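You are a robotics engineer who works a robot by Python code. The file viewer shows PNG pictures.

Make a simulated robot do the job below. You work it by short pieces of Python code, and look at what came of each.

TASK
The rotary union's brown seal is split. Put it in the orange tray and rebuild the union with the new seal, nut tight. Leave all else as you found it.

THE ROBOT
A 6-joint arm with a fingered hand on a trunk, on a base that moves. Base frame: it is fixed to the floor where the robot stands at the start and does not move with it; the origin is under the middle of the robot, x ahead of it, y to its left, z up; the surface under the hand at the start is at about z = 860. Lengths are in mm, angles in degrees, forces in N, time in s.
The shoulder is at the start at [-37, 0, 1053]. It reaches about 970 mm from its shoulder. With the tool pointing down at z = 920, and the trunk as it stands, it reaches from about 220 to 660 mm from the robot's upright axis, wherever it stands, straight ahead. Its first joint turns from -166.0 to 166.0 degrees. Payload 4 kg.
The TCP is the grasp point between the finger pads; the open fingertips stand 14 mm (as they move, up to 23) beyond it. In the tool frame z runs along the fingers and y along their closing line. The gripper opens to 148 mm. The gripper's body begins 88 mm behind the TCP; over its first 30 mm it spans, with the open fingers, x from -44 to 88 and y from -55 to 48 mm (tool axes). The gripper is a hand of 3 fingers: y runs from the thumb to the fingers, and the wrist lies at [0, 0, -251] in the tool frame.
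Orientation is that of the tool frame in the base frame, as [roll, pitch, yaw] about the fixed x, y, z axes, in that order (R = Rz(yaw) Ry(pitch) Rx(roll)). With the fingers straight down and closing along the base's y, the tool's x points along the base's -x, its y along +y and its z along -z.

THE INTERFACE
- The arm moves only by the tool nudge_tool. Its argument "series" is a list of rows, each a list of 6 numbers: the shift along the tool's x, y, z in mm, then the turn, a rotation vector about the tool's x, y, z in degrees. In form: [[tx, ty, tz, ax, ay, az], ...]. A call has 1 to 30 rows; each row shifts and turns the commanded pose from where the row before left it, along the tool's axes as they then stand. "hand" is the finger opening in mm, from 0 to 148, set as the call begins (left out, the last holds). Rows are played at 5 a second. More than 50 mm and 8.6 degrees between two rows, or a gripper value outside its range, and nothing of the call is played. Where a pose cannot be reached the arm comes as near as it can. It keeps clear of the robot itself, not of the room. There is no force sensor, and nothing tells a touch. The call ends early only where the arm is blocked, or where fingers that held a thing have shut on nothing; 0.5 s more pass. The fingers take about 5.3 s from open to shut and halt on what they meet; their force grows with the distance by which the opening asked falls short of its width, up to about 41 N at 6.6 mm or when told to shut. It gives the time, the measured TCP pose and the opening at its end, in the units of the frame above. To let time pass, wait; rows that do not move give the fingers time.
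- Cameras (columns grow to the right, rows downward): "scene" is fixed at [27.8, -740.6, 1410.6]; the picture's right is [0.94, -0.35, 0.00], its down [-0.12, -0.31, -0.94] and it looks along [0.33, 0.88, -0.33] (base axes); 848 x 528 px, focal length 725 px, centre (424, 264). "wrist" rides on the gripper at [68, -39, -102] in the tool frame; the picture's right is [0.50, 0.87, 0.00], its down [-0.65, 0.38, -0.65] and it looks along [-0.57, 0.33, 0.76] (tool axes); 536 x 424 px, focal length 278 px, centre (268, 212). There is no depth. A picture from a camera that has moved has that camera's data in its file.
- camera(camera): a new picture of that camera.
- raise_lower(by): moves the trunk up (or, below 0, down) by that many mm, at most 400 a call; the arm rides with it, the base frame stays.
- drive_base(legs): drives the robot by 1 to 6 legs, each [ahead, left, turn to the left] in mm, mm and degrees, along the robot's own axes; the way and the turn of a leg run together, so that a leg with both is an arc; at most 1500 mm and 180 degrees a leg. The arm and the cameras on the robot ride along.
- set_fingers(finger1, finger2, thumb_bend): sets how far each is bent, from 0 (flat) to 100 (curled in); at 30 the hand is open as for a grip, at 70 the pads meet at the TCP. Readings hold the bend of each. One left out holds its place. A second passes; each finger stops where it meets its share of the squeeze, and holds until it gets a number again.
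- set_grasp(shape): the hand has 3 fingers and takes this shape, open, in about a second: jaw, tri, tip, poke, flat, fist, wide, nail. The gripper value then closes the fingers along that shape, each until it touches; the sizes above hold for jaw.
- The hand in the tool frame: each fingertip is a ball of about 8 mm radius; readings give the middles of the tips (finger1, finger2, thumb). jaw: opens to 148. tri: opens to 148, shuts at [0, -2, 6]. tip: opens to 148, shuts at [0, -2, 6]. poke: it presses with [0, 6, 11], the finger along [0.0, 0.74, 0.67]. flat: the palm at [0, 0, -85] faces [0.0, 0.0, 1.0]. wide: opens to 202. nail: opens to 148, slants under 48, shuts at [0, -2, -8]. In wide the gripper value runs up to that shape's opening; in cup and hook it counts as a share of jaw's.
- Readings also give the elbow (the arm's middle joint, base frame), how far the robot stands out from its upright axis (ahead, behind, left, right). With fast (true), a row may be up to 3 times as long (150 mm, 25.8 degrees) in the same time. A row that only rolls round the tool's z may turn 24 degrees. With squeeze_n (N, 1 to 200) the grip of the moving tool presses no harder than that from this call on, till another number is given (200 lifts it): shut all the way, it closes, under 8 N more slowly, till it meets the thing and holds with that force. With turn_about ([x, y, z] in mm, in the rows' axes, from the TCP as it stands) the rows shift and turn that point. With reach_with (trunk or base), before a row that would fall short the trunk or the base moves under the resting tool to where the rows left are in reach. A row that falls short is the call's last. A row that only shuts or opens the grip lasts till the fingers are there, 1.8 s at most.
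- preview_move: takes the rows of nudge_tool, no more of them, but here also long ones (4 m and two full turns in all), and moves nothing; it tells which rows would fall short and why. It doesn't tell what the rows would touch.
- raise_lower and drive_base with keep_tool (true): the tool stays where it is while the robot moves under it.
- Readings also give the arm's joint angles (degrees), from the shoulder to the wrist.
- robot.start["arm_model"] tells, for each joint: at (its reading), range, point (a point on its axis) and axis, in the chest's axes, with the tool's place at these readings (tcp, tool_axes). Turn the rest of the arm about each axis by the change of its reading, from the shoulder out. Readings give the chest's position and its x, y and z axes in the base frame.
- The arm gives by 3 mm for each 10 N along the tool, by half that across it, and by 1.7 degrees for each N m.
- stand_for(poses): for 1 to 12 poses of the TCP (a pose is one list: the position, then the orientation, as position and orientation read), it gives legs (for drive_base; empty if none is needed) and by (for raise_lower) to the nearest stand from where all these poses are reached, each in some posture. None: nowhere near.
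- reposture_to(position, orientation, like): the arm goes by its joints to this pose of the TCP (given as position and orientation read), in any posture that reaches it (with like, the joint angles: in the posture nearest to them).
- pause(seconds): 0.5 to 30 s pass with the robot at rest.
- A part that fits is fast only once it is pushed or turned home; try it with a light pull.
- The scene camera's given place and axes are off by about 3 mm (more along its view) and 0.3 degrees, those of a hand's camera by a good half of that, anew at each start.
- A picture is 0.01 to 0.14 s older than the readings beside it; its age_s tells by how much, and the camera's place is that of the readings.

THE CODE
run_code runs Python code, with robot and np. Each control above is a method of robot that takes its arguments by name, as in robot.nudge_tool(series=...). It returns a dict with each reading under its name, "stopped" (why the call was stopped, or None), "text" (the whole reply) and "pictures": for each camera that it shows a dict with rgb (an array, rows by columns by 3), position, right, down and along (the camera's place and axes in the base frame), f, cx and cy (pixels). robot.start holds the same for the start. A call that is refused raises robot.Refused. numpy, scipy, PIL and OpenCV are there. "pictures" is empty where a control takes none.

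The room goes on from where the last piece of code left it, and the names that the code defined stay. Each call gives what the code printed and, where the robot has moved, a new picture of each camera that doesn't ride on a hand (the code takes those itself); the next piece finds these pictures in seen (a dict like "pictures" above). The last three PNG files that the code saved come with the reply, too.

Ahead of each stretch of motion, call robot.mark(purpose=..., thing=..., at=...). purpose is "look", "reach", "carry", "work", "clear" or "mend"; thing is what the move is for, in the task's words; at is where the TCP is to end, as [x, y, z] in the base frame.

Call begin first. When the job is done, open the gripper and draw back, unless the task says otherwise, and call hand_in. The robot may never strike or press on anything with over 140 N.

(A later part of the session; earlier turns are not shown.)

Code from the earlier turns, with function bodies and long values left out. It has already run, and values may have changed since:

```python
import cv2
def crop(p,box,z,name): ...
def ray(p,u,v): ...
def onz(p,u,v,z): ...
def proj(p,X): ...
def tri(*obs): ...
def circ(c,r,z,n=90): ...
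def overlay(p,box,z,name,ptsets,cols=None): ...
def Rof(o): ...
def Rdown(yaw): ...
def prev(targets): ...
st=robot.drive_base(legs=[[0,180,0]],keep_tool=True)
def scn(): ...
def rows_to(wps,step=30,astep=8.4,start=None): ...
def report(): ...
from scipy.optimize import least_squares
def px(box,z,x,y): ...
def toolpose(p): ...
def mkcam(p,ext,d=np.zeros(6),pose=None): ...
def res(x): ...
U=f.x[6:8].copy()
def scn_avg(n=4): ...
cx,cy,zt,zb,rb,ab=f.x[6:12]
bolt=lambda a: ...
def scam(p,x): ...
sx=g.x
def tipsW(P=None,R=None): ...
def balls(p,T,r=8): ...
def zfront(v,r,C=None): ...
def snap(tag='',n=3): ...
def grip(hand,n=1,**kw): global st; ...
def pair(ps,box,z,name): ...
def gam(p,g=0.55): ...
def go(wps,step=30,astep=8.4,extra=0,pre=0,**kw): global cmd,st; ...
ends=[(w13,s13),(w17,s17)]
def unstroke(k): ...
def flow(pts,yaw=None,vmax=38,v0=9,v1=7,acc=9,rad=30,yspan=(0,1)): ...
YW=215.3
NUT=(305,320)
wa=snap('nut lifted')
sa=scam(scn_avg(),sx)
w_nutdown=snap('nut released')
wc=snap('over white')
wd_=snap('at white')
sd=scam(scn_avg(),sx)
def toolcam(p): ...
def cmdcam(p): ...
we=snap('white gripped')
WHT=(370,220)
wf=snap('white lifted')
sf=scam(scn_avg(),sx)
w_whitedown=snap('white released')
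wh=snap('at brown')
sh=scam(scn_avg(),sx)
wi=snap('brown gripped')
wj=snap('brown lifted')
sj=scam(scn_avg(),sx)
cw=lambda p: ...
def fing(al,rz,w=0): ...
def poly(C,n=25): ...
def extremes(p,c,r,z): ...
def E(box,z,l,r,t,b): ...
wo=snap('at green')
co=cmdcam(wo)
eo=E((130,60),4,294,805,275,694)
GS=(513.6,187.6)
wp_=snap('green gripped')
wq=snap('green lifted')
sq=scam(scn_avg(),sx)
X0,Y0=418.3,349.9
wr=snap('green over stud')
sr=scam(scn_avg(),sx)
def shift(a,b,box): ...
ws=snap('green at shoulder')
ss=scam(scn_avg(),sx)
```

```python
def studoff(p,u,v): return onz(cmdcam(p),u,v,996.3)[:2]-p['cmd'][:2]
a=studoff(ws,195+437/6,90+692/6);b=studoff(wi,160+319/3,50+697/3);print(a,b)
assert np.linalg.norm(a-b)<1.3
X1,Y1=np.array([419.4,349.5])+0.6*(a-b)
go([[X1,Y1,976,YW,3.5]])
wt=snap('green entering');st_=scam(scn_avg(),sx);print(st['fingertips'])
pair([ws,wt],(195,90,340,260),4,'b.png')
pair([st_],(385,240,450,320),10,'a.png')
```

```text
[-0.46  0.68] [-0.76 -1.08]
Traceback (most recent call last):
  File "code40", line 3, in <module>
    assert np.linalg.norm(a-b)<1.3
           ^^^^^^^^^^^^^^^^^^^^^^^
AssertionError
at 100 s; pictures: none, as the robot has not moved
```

```python
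def findbolts(p):
    c=cmdcam(p);out=[];g=p['rgb'].astype(float).mean(2)
    for a in (45,135,225,315):
        u,v=proj(c,bolt(a));u0,v0=int(u),int(v)
        k=cv2.GaussianBlur(g,(0,0),2.2)-cv2.GaussianBlur(g,(0,0),4.5)
        win=cv2.resize(k[v0-4:v0+5,u0-4:u0+5],None,fx=10,fy=10,interpolation=cv2.INTER_CUBIC);j,i=np.unravel_index(win.argmax(),win.shape)
        uu,vv=u0-4+(i+.5)/10,v0-4+(j+.5)/10
        out.append((a,round(uu,1),round(vv,1),(onz(c,uu,vv,zb)[:2]-np.array(bolt(a)[:2])+U-p['cmd'][:2]).round(2),round(win.max(),1)))
    return out
for p in (wi,wj,wr,ws,we,wf):
    print(p['tag']);[print('  ',o) for o in findbolts(p)[1:]]
print(studoff(we,130+549/4,60+737/4),studoff(wd_,130+565/4,60+731/4),studoff(wc,175+375/4,40+567/4))
```

```text
brown gripped
   (135, np.float64(322.2), np.float64(136.2), array([ 2.12, -4.45]), np.float64(7.4))
   (225, np.float64(284.8), np.float64(51.2), array([ 0.02, -1.95]), np.float64(34.2))
   (315, np.float64(201.8), np.float64(105.2), array([-1.05, -1.71]), np.float64(35.2))
brown lifted
   (135, np.float64(313.0), np.float64(102.0), array([ 0.46, -1.21]), np.float64(29.4))
   (225, np.float64(280.2), np.float64(32.0), array([ 0.54, -1.23]), np.float64(35.6))
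   (315, np.float64(217.0), np.float64(74.8), array([-0.13, -1.2 ]), np.float64(35.0))
green over stud
   (135, np.float64(312.0), np.float64(103.0), array([ 1.6 , -0.65]), np.float64(29.9))
   (225, np.float64(279.0), np.float64(33.0), array([ 1.62, -1.07]), np.float64(36.5))
   (315, np.float64(215.8), np.float64(75.8), array([ 1.19, -0.84]), np.float64(36.2))
green at shoulder
   (135, np.float64(318.2), np.float64(117.2), array([0.51, 0.02]), np.float64(31.3))
   (225, np.float64(282.8), np.float64(39.8), array([-0.08, -0.78]), np.float64(36.6))
   (315, np.float64(212.0), np.float64(86.8), array([-0.55, -0.69]), np.float64(37.4))
white gripped
   (135, np.float64(322.0), np.float64(131.2), array([1.15, 1.5 ]), np.float64(30.7))
   (225, np.float64(283.8), np.float64(46.8), array([ 0.25, -0.77]), np.float64(34.5))
   (315, np.float64(207.0), np.float64(97.0), array([-0.56, -0.7 ]), np.float64(36.2))
white lifted
   (135, np.float64(312.0), np.float64(100.2), array([ 0.7 , -0.07]), np.float64(32.5))
   (225, np.float64(280.2), np.float64(31.8), array([ 0.72, -0.32]), np.float64(35.8))
   (315, np.float64(218.2), np.float64(73.2), array([ 0.34, -0.56]), np.float64(35.4))
[-0.04  1.09] [-1.79  0.96] [-1.    0.56]
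at 100 s; pictures: none, as the robot has not moved
```

```python
X1,Y1=419.5,350.2
go([[X1,Y1,987.5,YW],[X1-.2,Y1,975,YW,3.5]])
wt=snap('green entering');st_=scam(scn_avg(),sx);print(st['fingertips'])
pair([ws,wt],(195,90,340,280),4,'b.png')
pair([st_],(385,240,450,320),10,'a.png')
```

```text
t 101.7 cmd [419.3 350.2 975.  215.3] err [-0.3 -0.5 -0.7] rot [0.16 0.12 0.4 ] w 56.0 j7 -101.2 stop None
[[29.9, 17.6, 6.0], [-29.6, 17.6, 5.1], [-0.4, -34.4, 4.4]]
at 102 s; pictures: scene, b.png, a.png
```

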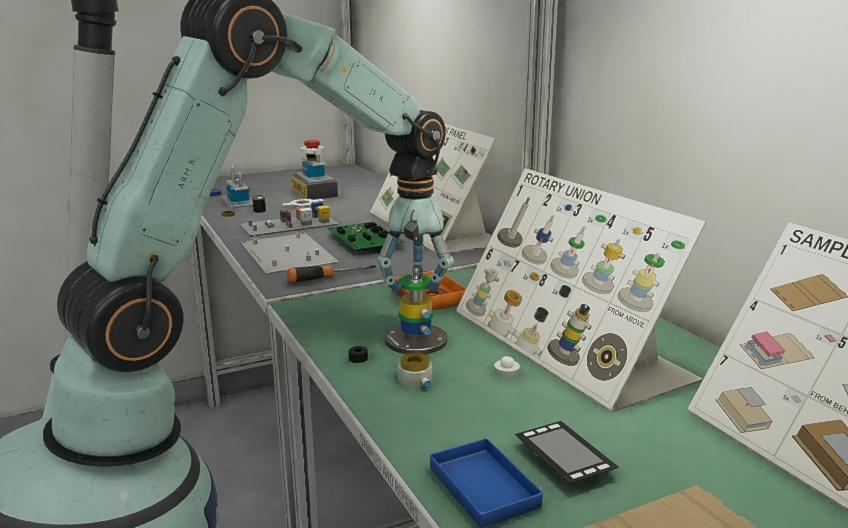

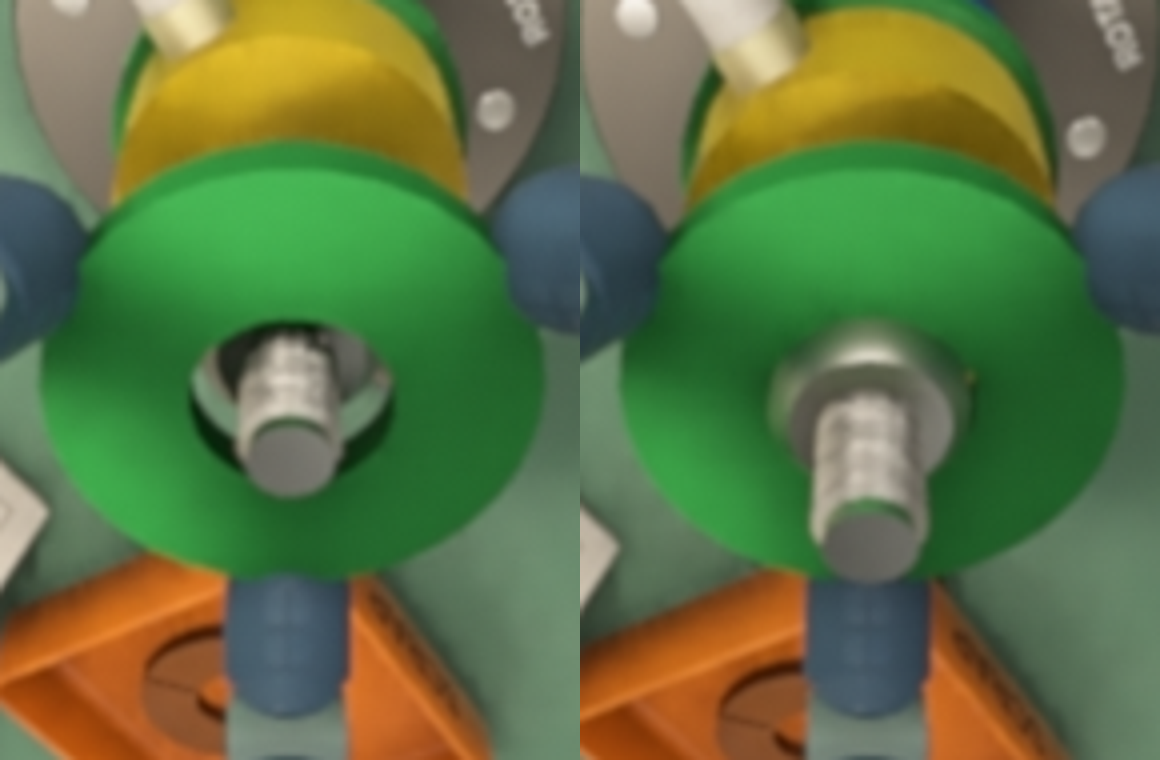

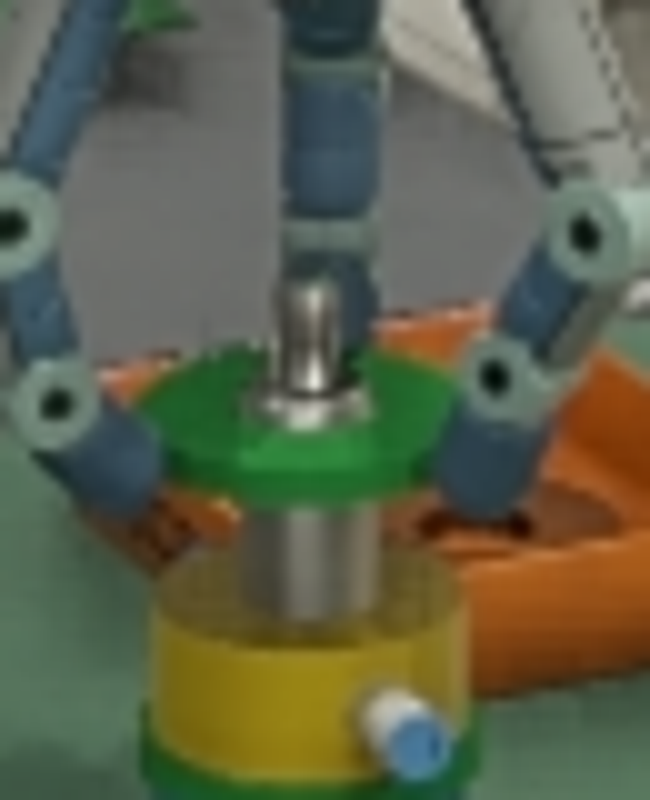

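```python
go(flow([[419.1,350.0,946.8]],v0=5,vmax=7,v1=2,acc=2))
wu=snap('green seated')
robot.mark(purpose='clear',thing='new green seal',at=[419.1,350,947])
grip(68)
wv=snap('green released');sv=scam(scn_avg(),sx)
pair([wh,wu,wv],(195,90,340,310),3,'b.png')
pair([sh,sv],(385,260,450,350),9,'a.png')
```

```text
t 103.1 cmd [419.1 350.  946.8 215.3] err [ 0.1  0.1 -0.1] rot [0.08 0.06 0.4 ] w 56.0 j7 -101.1 stop None
t 104.3 cmd [419.1 350.  946.8 215.3] err [ 0.   0.1 -0.4] rot [0.16 0.12 0.4 ] w 68.8 j7 -101.1 stop None
[[36.0, 21.0, 6.3], [-35.9, 20.7, 5.5], [0.7, -42.2, 4.6]]
at 104 s; pictures: scene, b.png, a.png
```

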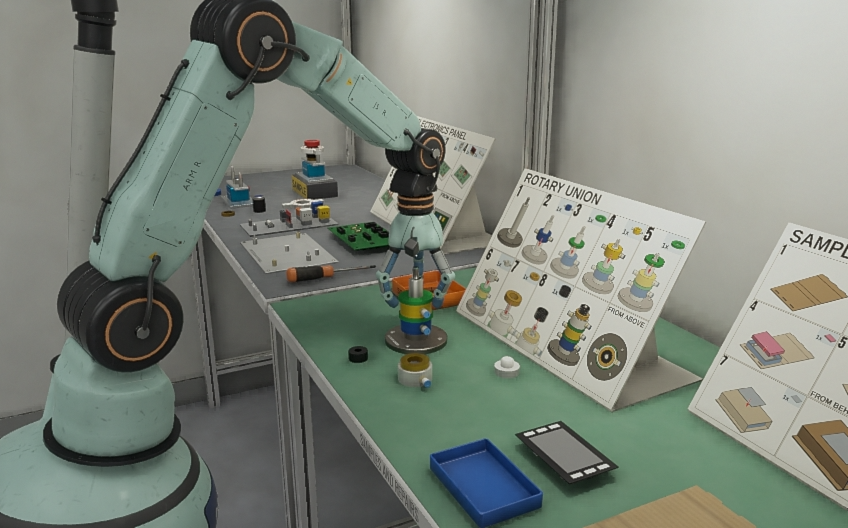

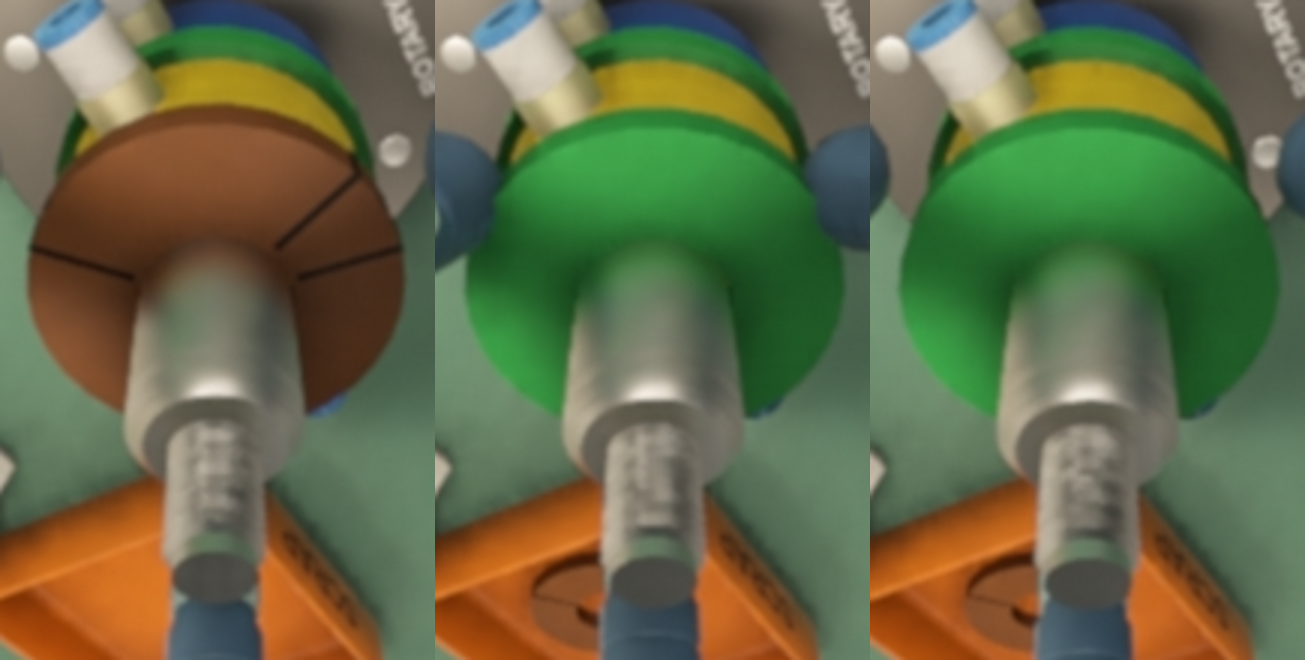

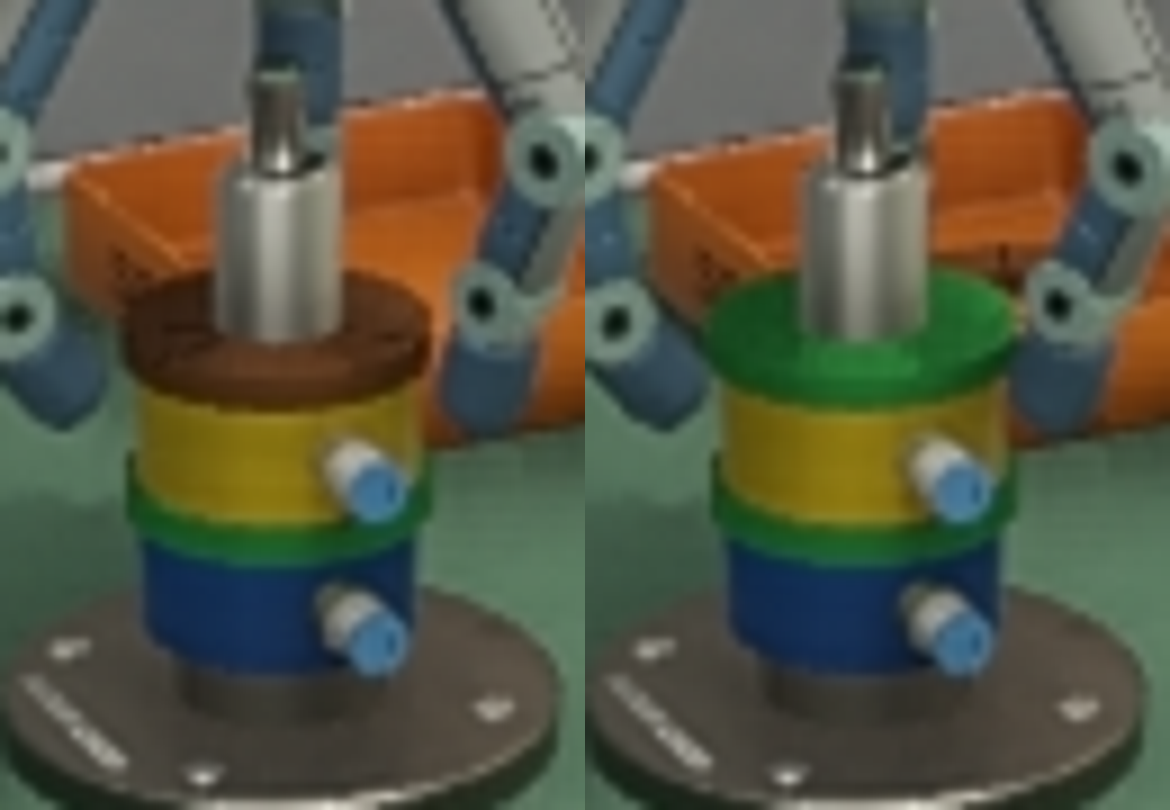

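```python
robot.mark(purpose='reach',thing='white body with brass ring',at=[*WHT,880.5])
go(flow([[419.1,350,1032],[376,238,1032],[*WHT,950],[*WHT,880.5]],rad=[22,60,20],v1=5))
ww=snap('at white 2')
pair([w_whitedown,ww],(165,80,370,270),3,'b.png')
print(shift(w_whitedown,ww,(215,100,320,240)))
```

```text
t 107.1 cmd [370.  220.  880.5 215.3] err [ 0.  -2.9 -1. ] rot [0.16 0.12 0.5 ] w 68.4 j7 -118.4 stop None
(array([-0.03,  2.55], dtype=float32), 0.9944256372579943)
at 107 s; pictures: scene, b.png
```

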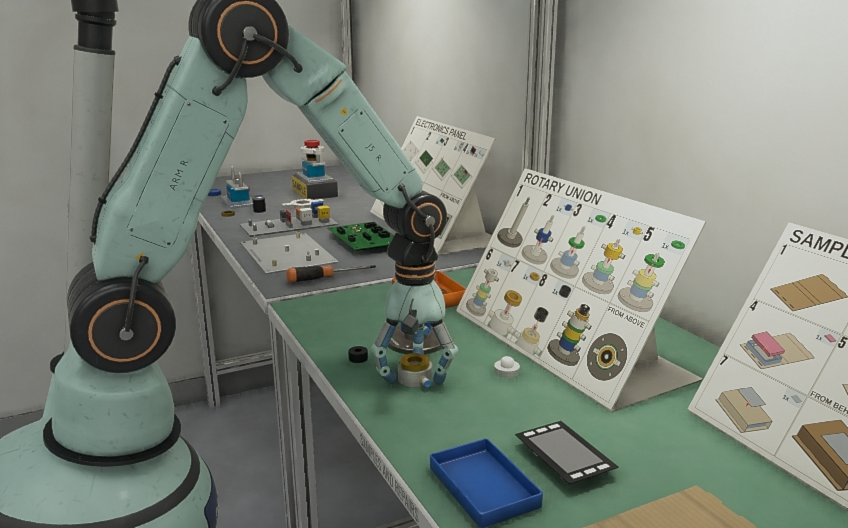

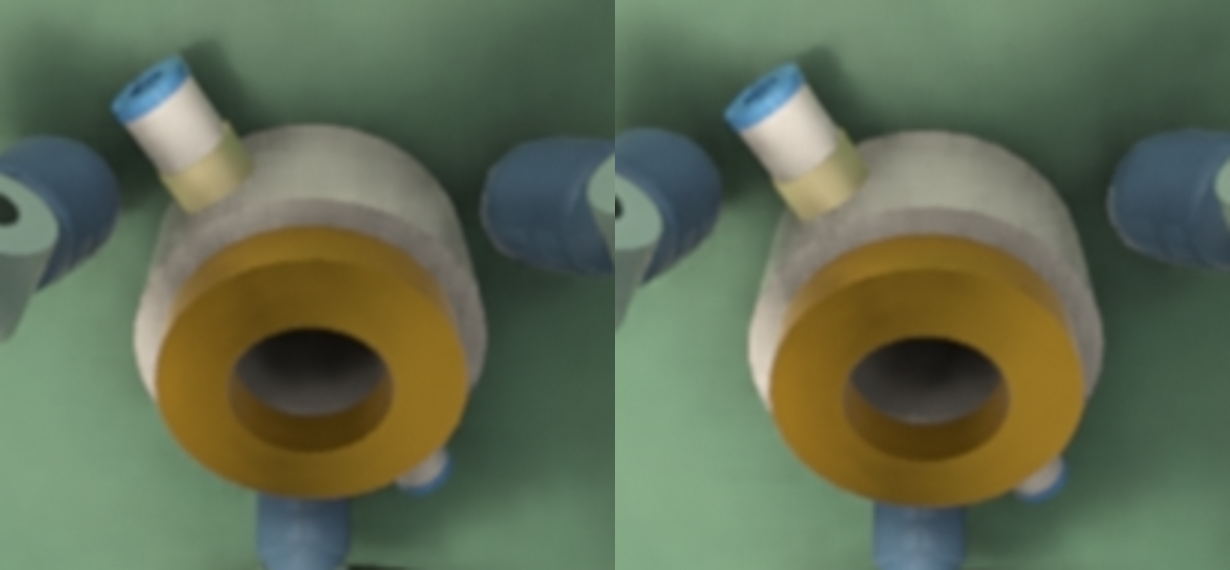

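```python
grip(0,squeeze_n=22)
wx=snap('white gripped 2')
assert 44<st['gripper_width']<54
robot.mark(purpose='carry',thing='white body with brass ring',at=[419,349.8,966])
go(flow([[*WHT,945],[376,238,1040],[419.2,349.7,1040],[419.2,349.7,1030]],v0=4,acc=6,vmax=32,v1=4,rad=[20,60,6]))
wy=snap('white over stud');sy=scam(scn_avg(),sx);print(st['fingertips'])
pair([wf,wy],(190,20,345,260),4,'b.png')
pair([sf,sy],(380,215,455,345),7,'a.png')
print('in hand',shift(wf,wy,(225,150,315,240)));[print('  ',o) for o in findbolts(wy)[1:]]
```

```text
t 108.6 cmd [370.  220.  880.5 215.3] err [ 0.  -2.9 -1.4] rot [0.16 0.12 0.4 ] w 48.3 j7 -118.3 stop None
[[29.2, 14.6, 5.1], [-29.4, 17.3, 5.2], [-0.2, -28.1, 4.7]]
t 111.7 cmd [ 419.2  349.7 1030.   215.3] err [-0.5 -0.9 -0.3] rot [0.08 0.06 0.4 ] w 48.4 j7 -101.5 stop None
[[28.1, 15.5, 4.4], [-28.9, 16.5, 5.8], [-0.2, -28.1, 4.7]]
in hand (array([2.51, 4.13], dtype=float32), 0.9922445139953536)
   (135, np.float64(312.8), np.float64(100.0), array([-0.03,  0.07]), np.float64(31.1))
   (225, np.float64(281.0), np.float64(31.8), array([ 0.07, -0.02]), np.float64(36.8))
   (315, np.float64(219.2), np.float64(73.0), array([-0.5 , -0.26]), np.float64(34.9))
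at 112 s; pictures: scene, b.png, a.png
```

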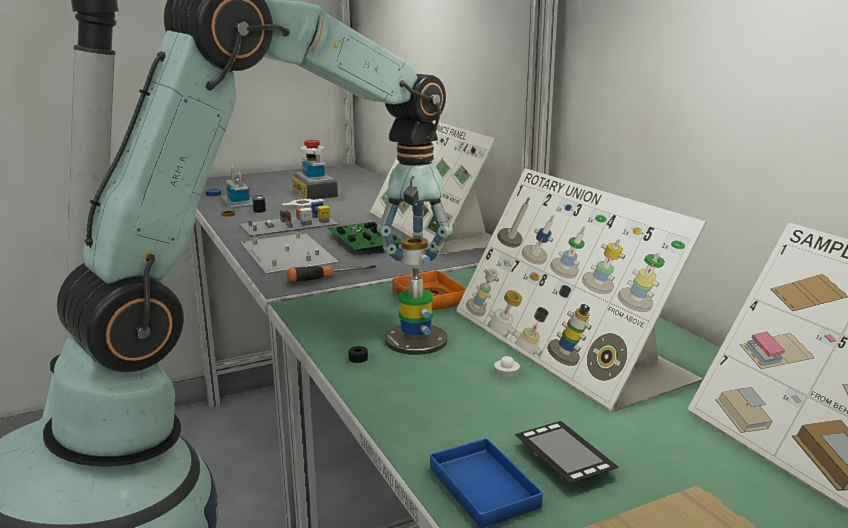

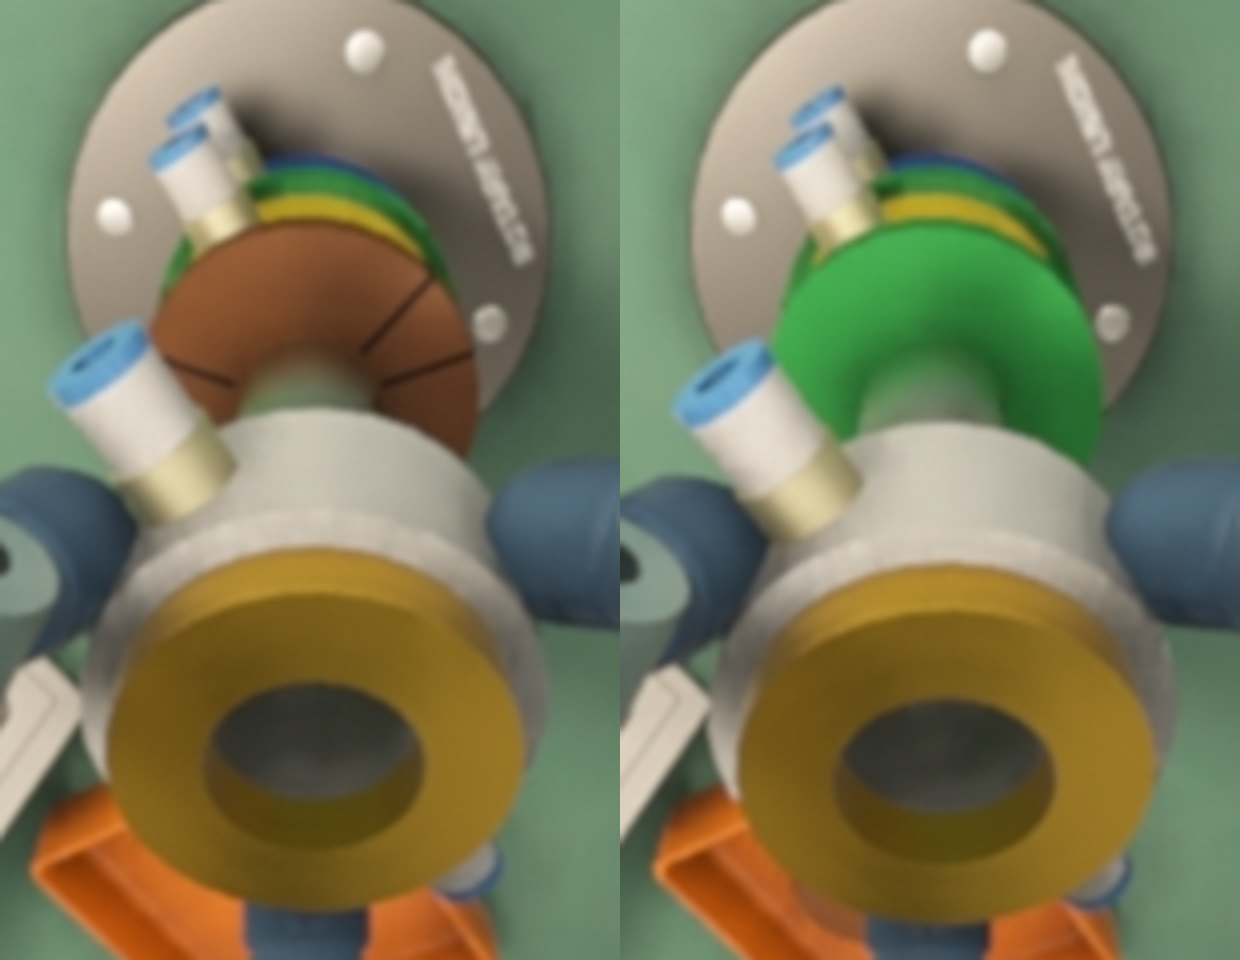

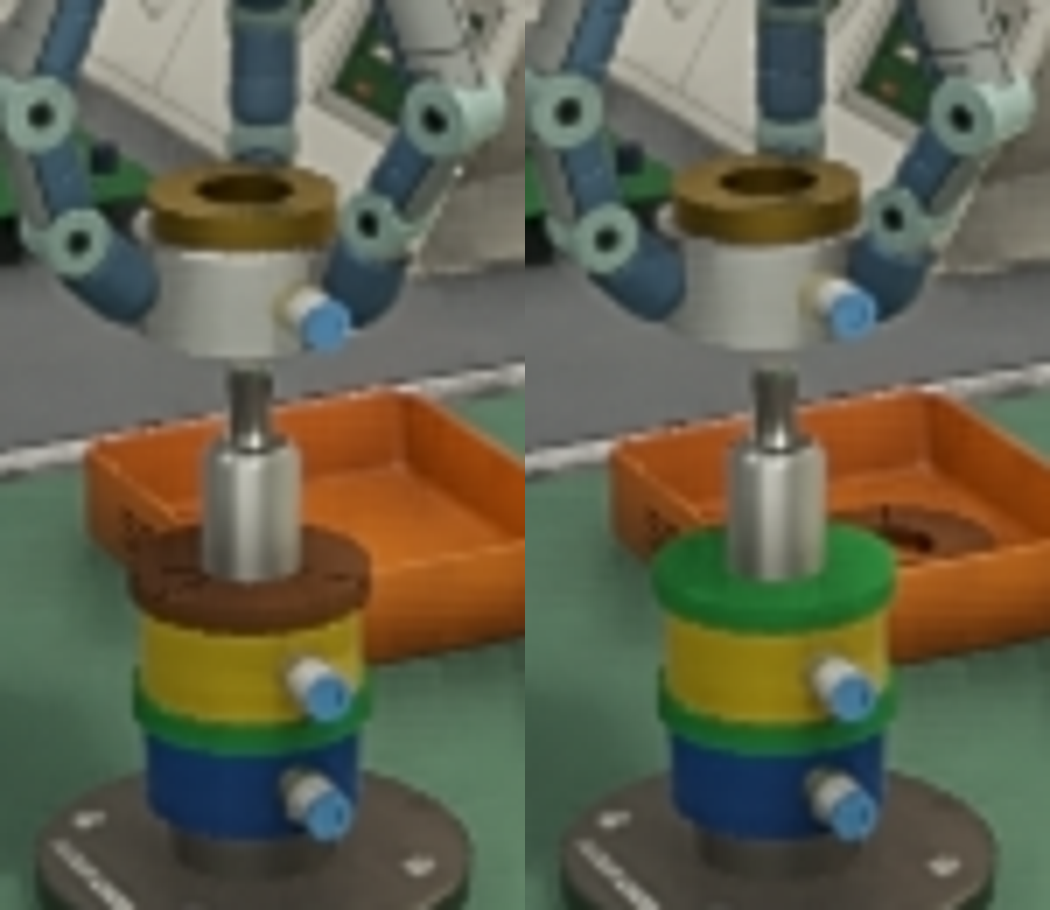

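```python
X2,Y2=419.6,348.2
go([[X2,Y2,1020,YW,10],[X2,Y2,1000,YW,7],[X2-.1,Y2,988,YW,3]])
wz=snap('white entering');sz=scam(scn_avg(),sx);print(st['fingertips'])
pair([wy,wz],(190,60,345,260),4,'b.png')
pair([sz],(380,235,455,335),9,'a.png')
[print('  ',o) for o in findbolts(wz)[1:]]
```

```text
t 114.0 cmd [419.5 348.2 988.  215.3] err [-0.7 -0.2 -1.2] rot [0.08 0.06 0.4 ] w 48.4 j7 -101.4 stop None
[[26.3, 15.5, 4.6], [-28.6, 17.3, 5.0], [-0.2, -28.1, 4.7]]
   (135, np.float64(319.2), np.float64(121.0), array([0.74, 2.53]), np.float64(31.0))
   (225, np.float64(284.0), np.float64(43.0), array([-0.08,  0.97]), np.float64(36.6))
   (315, np.float64(213.0), np.float64(89.8), array([-0.74,  1.15]), np.float64(38.6))
at 114 s; pictures: scene, b.png, a.png
```

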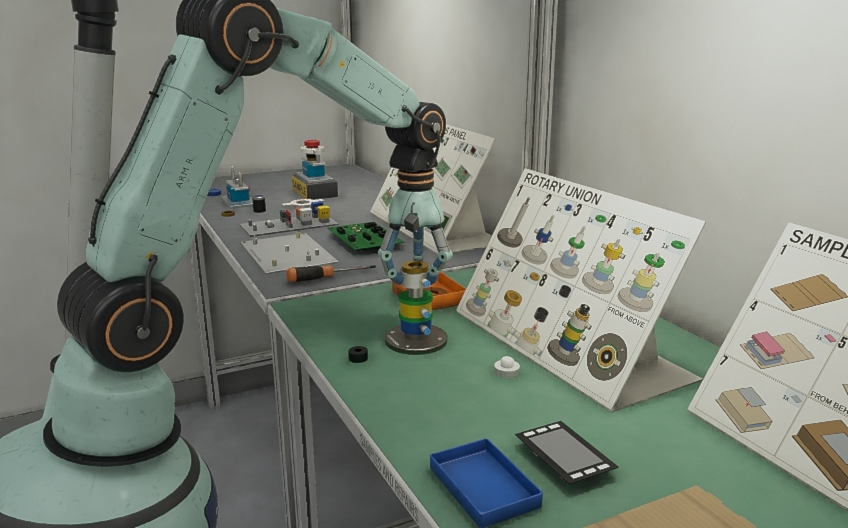

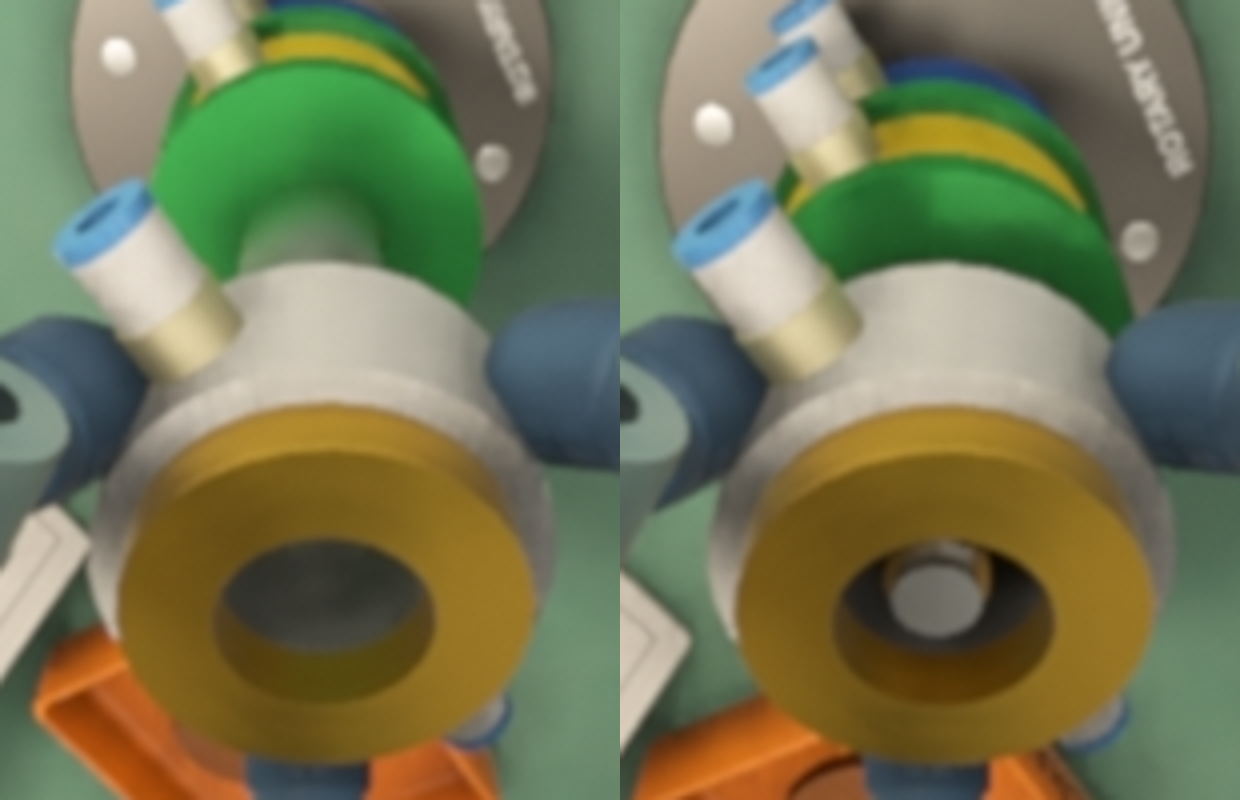

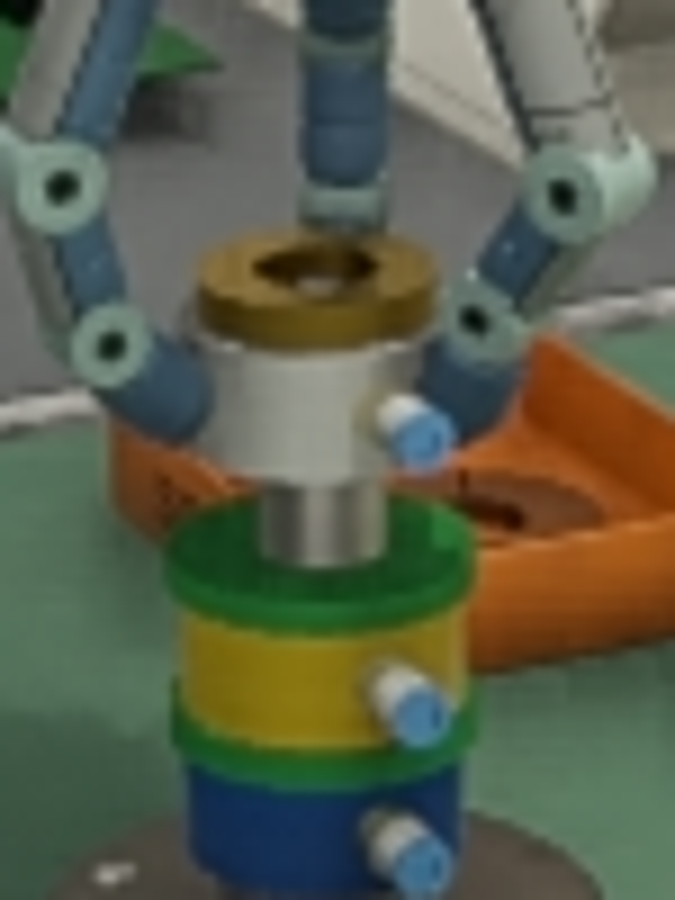

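```python
go(flow([[419.5,348.1,964.6]],v0=4,vmax=5,v1=2,acc=2))
wA=snap('white seated');print(st['fingertips'])
robot.mark(purpose='clear',thing='white body with brass ring',at=[419.5,348.1,965])
grip(64)
wB=snap('white released 2');sB=scam(scn_avg(),sx)
pair([we,wA,wB],(195,80,340,280),3,'b.png')
pair([sd,sB],(385,250,450,350),9,'a.png')
```

```text
t 115.4 cmd [419.5 348.1 964.6 215.3] err [ 0.  -1.1 -0.1] rot [0.16 0.12 0.4 ] w 48.5 j7 -101.4 stop None
[[28.9, 15.9, 4.9], [-28.4, 17.8, 5.7], [-0.2, -28.1, 4.7]]
t 116.5 cmd [419.5 348.1 964.6 215.3] err [-0.1 -0.9 -0.3] rot [0.16 0.12 0.4 ] w 65.9 j7 -101.5 stop None
[[35.1, 19.7, 4.6], [-35.3, 20.1, 6.0], [0.1, -39.5, 6.0]]
at 117 s; pictures: scene, b.png, a.png
```

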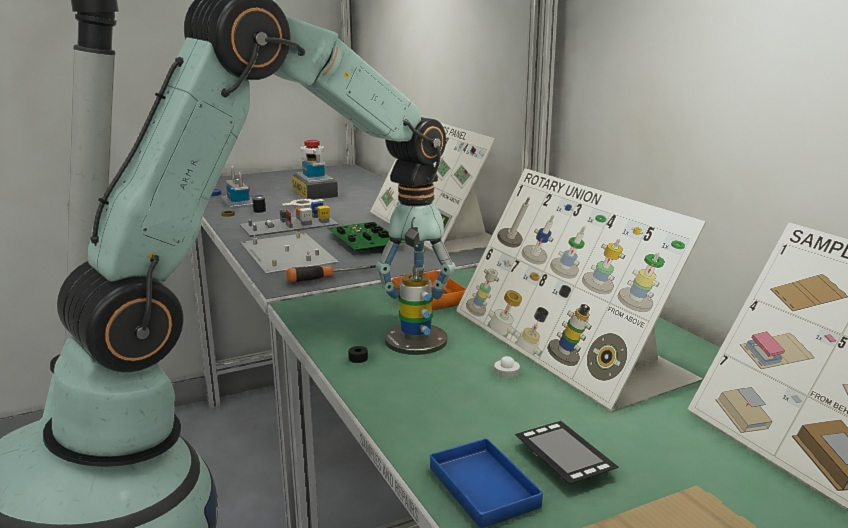

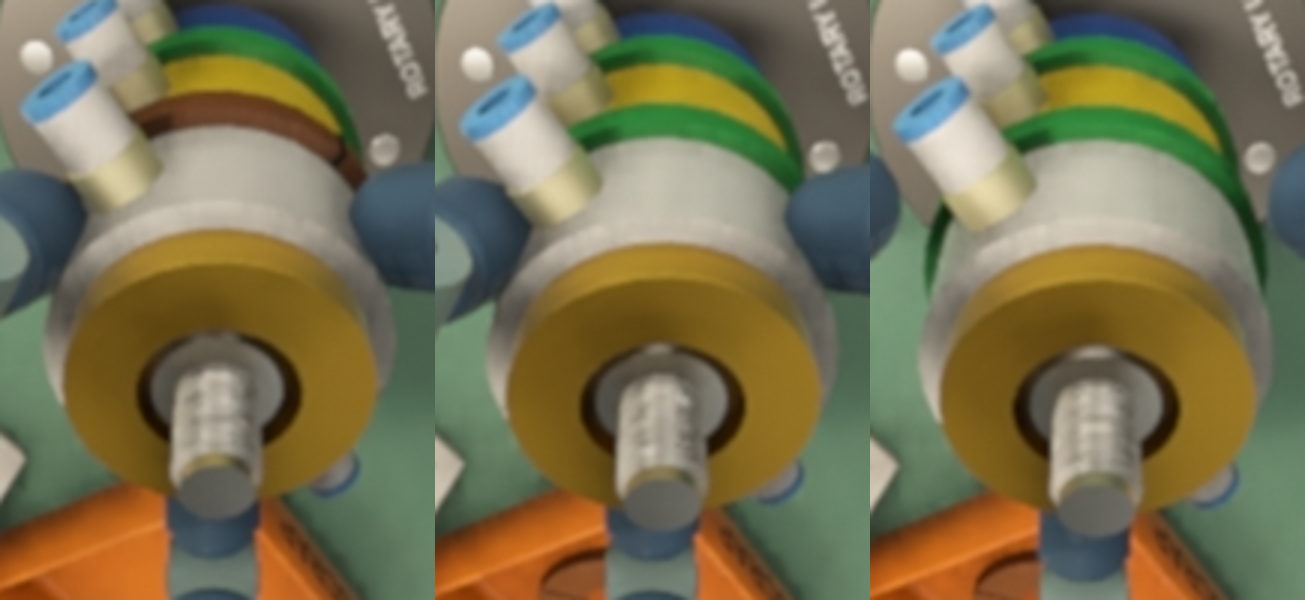

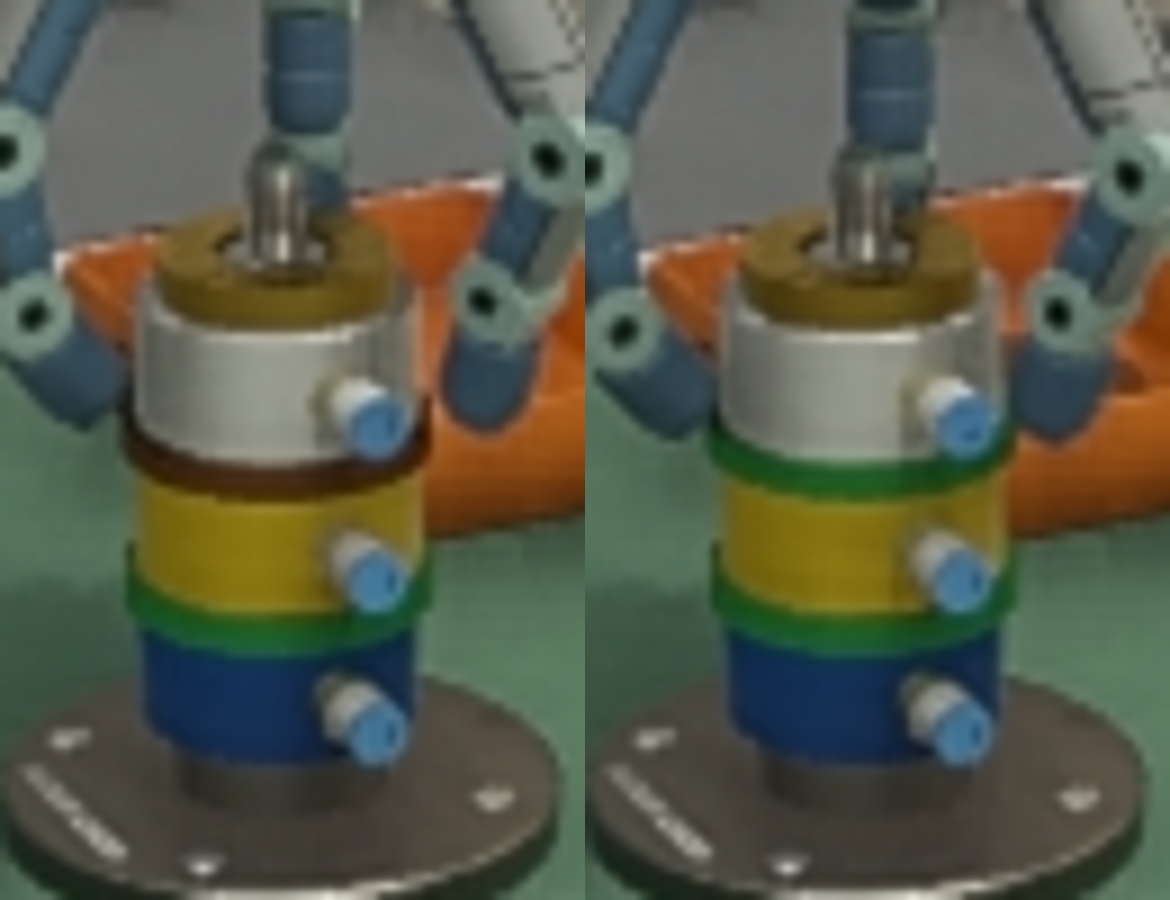

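```python
robot.mark(purpose='reach',thing='nut',at=[*NUT,877])
wp=flow([[419,349,1032],[318,323,1030],[*NUT,940],[*NUT,877]],rad=[20,60,20],v1=4)
go(wp[:6]); go(wp[6:],hand=46)
wC=snap('at nut 2')
pair([gam(w_nutdown),gam(wC)],(185,100,350,260),4,'b.png')
print(shift(w_nutdown,wC,(232,142,302,218)))
```

```text
t 118.2 cmd [ 315.3  322.4 1000.   215.3] err [-1.3 -2.  -0.5] rot [ 0.14 -0.02  0.4 ] w 65.3 j7 -98.3 stop None
t 119.6 cmd [305.  320.  877.  215.3] err [-0.1 -0.6  1.7] rot [0.1 0.2 0.5] w 45.3 j7 -96.4 stop None
(array([ 1.98, -0.51], dtype=float32), 0.9944009743790625)
at 120 s; pictures: scene, b.png
```

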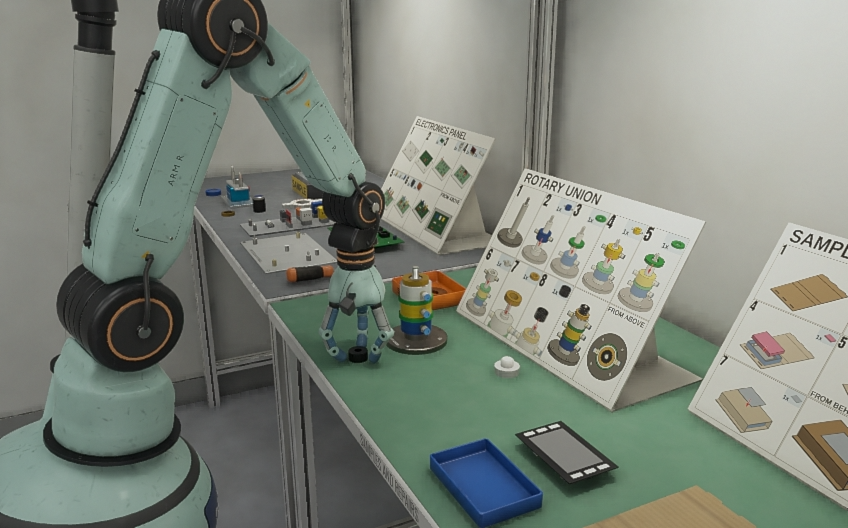

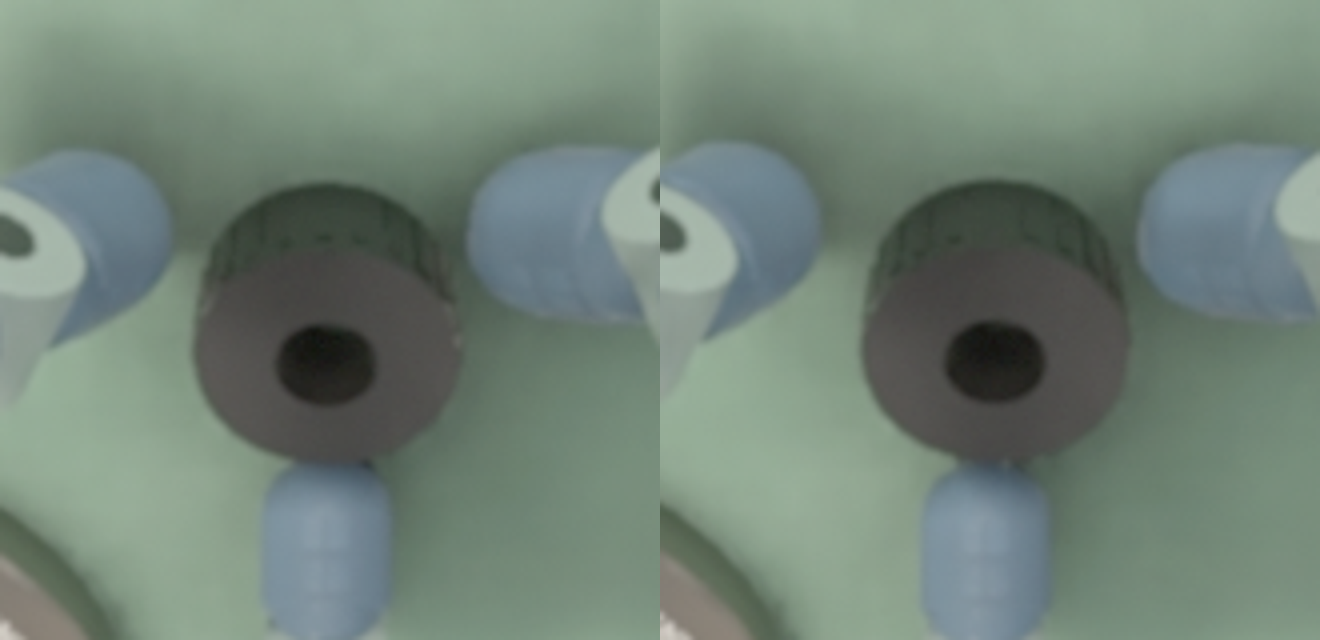

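```python
go([[304.2,320.3,877.5,YW]],hand=0,squeeze_n=25,extra=5)
wD=snap('nut gripped 2');print(st['fingertips'])
assert 24<st['gripper_width']<33
XN,YN=419.3,349.6
robot.mark(purpose='carry',thing='nut',at=[XN,YN,1003])
go(flow([[304.2,320.3,940],[325,325,1036],[XN,YN,1036],[XN,YN,1026]],yaw=278,v0=5,v1=4,rad=[20,50,6],yspan=(.15,.92)))
wE=snap('nut over stud');sE=scam(scn_avg(),sx);print(st['fingertips'])
pair([gam(wa),gam(wE)],(205,60,330,250),5,'b.png')
pair([sa,sE],(385,230,450,310),9,'a.png')
print('in hand',shift(wa,wE,(238,160,296,218)),'stack',shift(wa,wE,(215,60,320,145)))
```

```text
t 122.1 cmd [304.2 320.3 877.5 215.3] err [ 1.  -1.9 -0.6] rot [0.08 0.06 0.4 ] w 26.9 j7 -96.3 stop None
[[17.5, 11.0, 5.4], [-18.5, 10.9, 5.7], [-0.3, -19.1, 5.4]]
t 125.0 cmd [ 419.3  349.6 1026.   278. ] err [-0.4 -1.9 -1.8] rot [0.17 0.23 0.3 ] w 26.7 j7 -164.2 stop None
[[18.3, 10.0, 4.0], [-18.5, 10.9, 5.7], [-0.3, -19.1, 5.4]]
in hand (array([ 1.89, -2.85], dtype=float32), 0.9850619297652582) stack (array([-2.07,  1.05], dtype=float32), 0.9770943956536161)
at 125 s; pictures: scene, b.png, a.png
```

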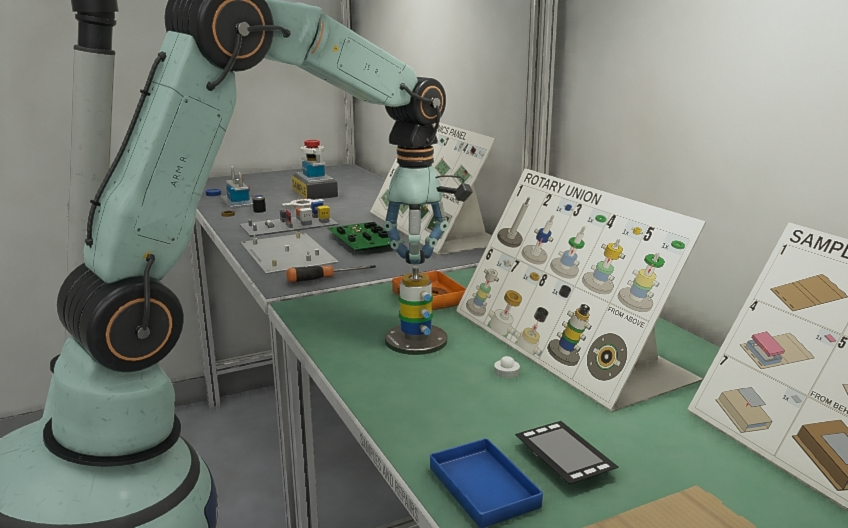

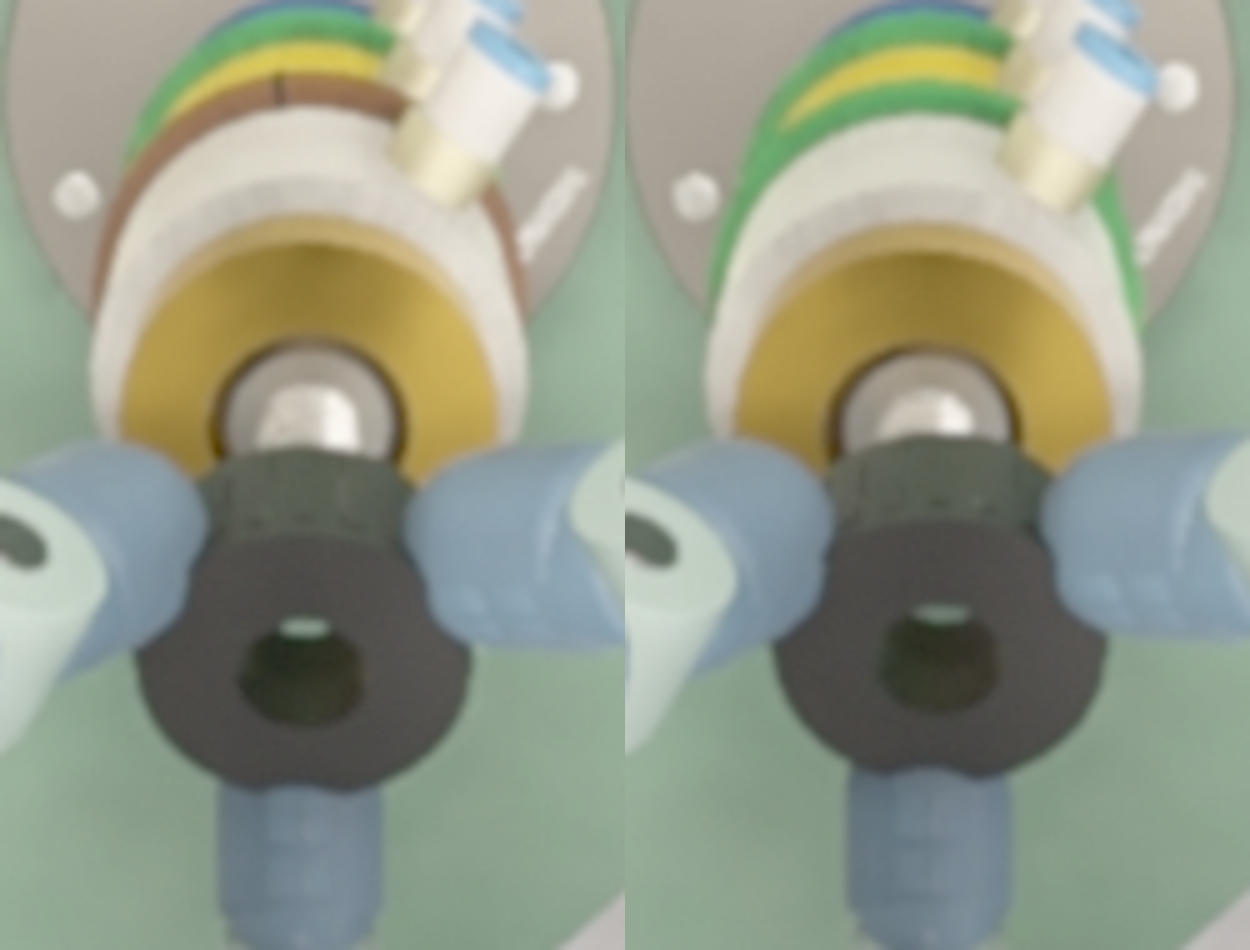

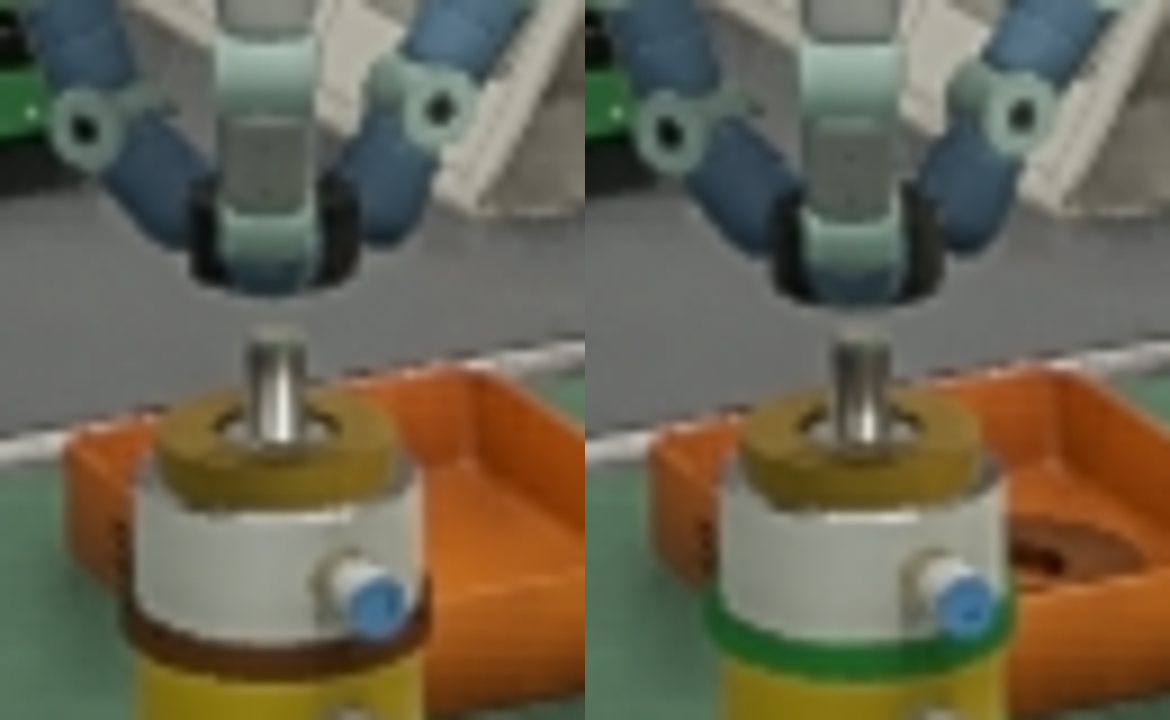

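```python
XN,YN=420.1,350.9
go([[XN,YN,1018.5,278,4]])
wF=snap('nut just over stud',5);sF=scam(scn_avg(6),sx)
print('in hand',shift(wE,wF,(238,160,296,218)))
for p in (wa,wE,wF,ends[-1][0],ends[-2][0]): print(p['tag'],p['cmd'],[(o[0],o[3],o[4]) for o in findbolts(p) if o[4]>15])
print('nut vs on-stud',shift(ends[-1][0],wF,(238,148,296,180)),shift(ends[-1][0],wa,(238,148,296,180)))
pair([gam(ends[-1][0]),gam(wF)],(222,100,312,230),7,'b.png')
pair([sF],(395,245,435,290),20,'a.png')
```

```text
t 125.9 cmd [ 420.1  350.9 1018.5  278. ] err [ 0.6 -0.1 -0.1] rot [0.18 0.13 0.2 ] w 26.7 j7 -164.0 stop None
in hand (array([-0., -0.], dtype=float32), 0.9978653261688585)
nut lifted [ 419.3  349.6 1026.   278. ] [(45, array([ 0.21, -1.04]), np.float64(34.3)), (135, array([-0.63,  6.46]), np.float64(15.8)), (225, array([-0.86, -1.06]), np.float64(30.3)), (315, array([ 0.32, -1.04]), np.float64(34.6))]
nut over stud [ 419.3  349.6 1026.   278. ] [(45, array([ 0.79, -0.25]), np.float64(32.9)), (225, array([ 0.19, -0.03]), np.float64(33.7)), (315, array([ 1.03, -0.15]), np.float64(34.4))]
nut just over stud [ 420.1  350.9 1018.5  278. ] [(45, array([-1.07, -1.47]), np.float64(33.1)), (225, array([-1.93, -2.12]), np.float64(31.9)), (315, array([-0.81, -1.88]), np.float64(34.5))]
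end 4 [ 419.3  349.6 1005.5  278. ] [(45, array([ 0.63, -0.41]), np.float64(32.2)), (225, array([-0.02, -0.5 ]), np.float64(31.0)), (315, array([ 0.69, -0.62]), np.float64(34.1))]
end 3 [ 419.3  349.6 1004.2  278. ] [(45, array([0.26, 1.18]), np.float64(33.0)), (225, array([-0.84, -0.44]), np.float64(32.6)), (315, array([ 0.47, -0.16]), np.float64(34.9))]
nut vs on-stud (array([1.57, 0.79], dtype=float32), 0.9487221854447222) (array([0.18, 3.33], dtype=float32), 0.9278676651324168)
at 126 s; pictures: scene, b.png, a.png
```

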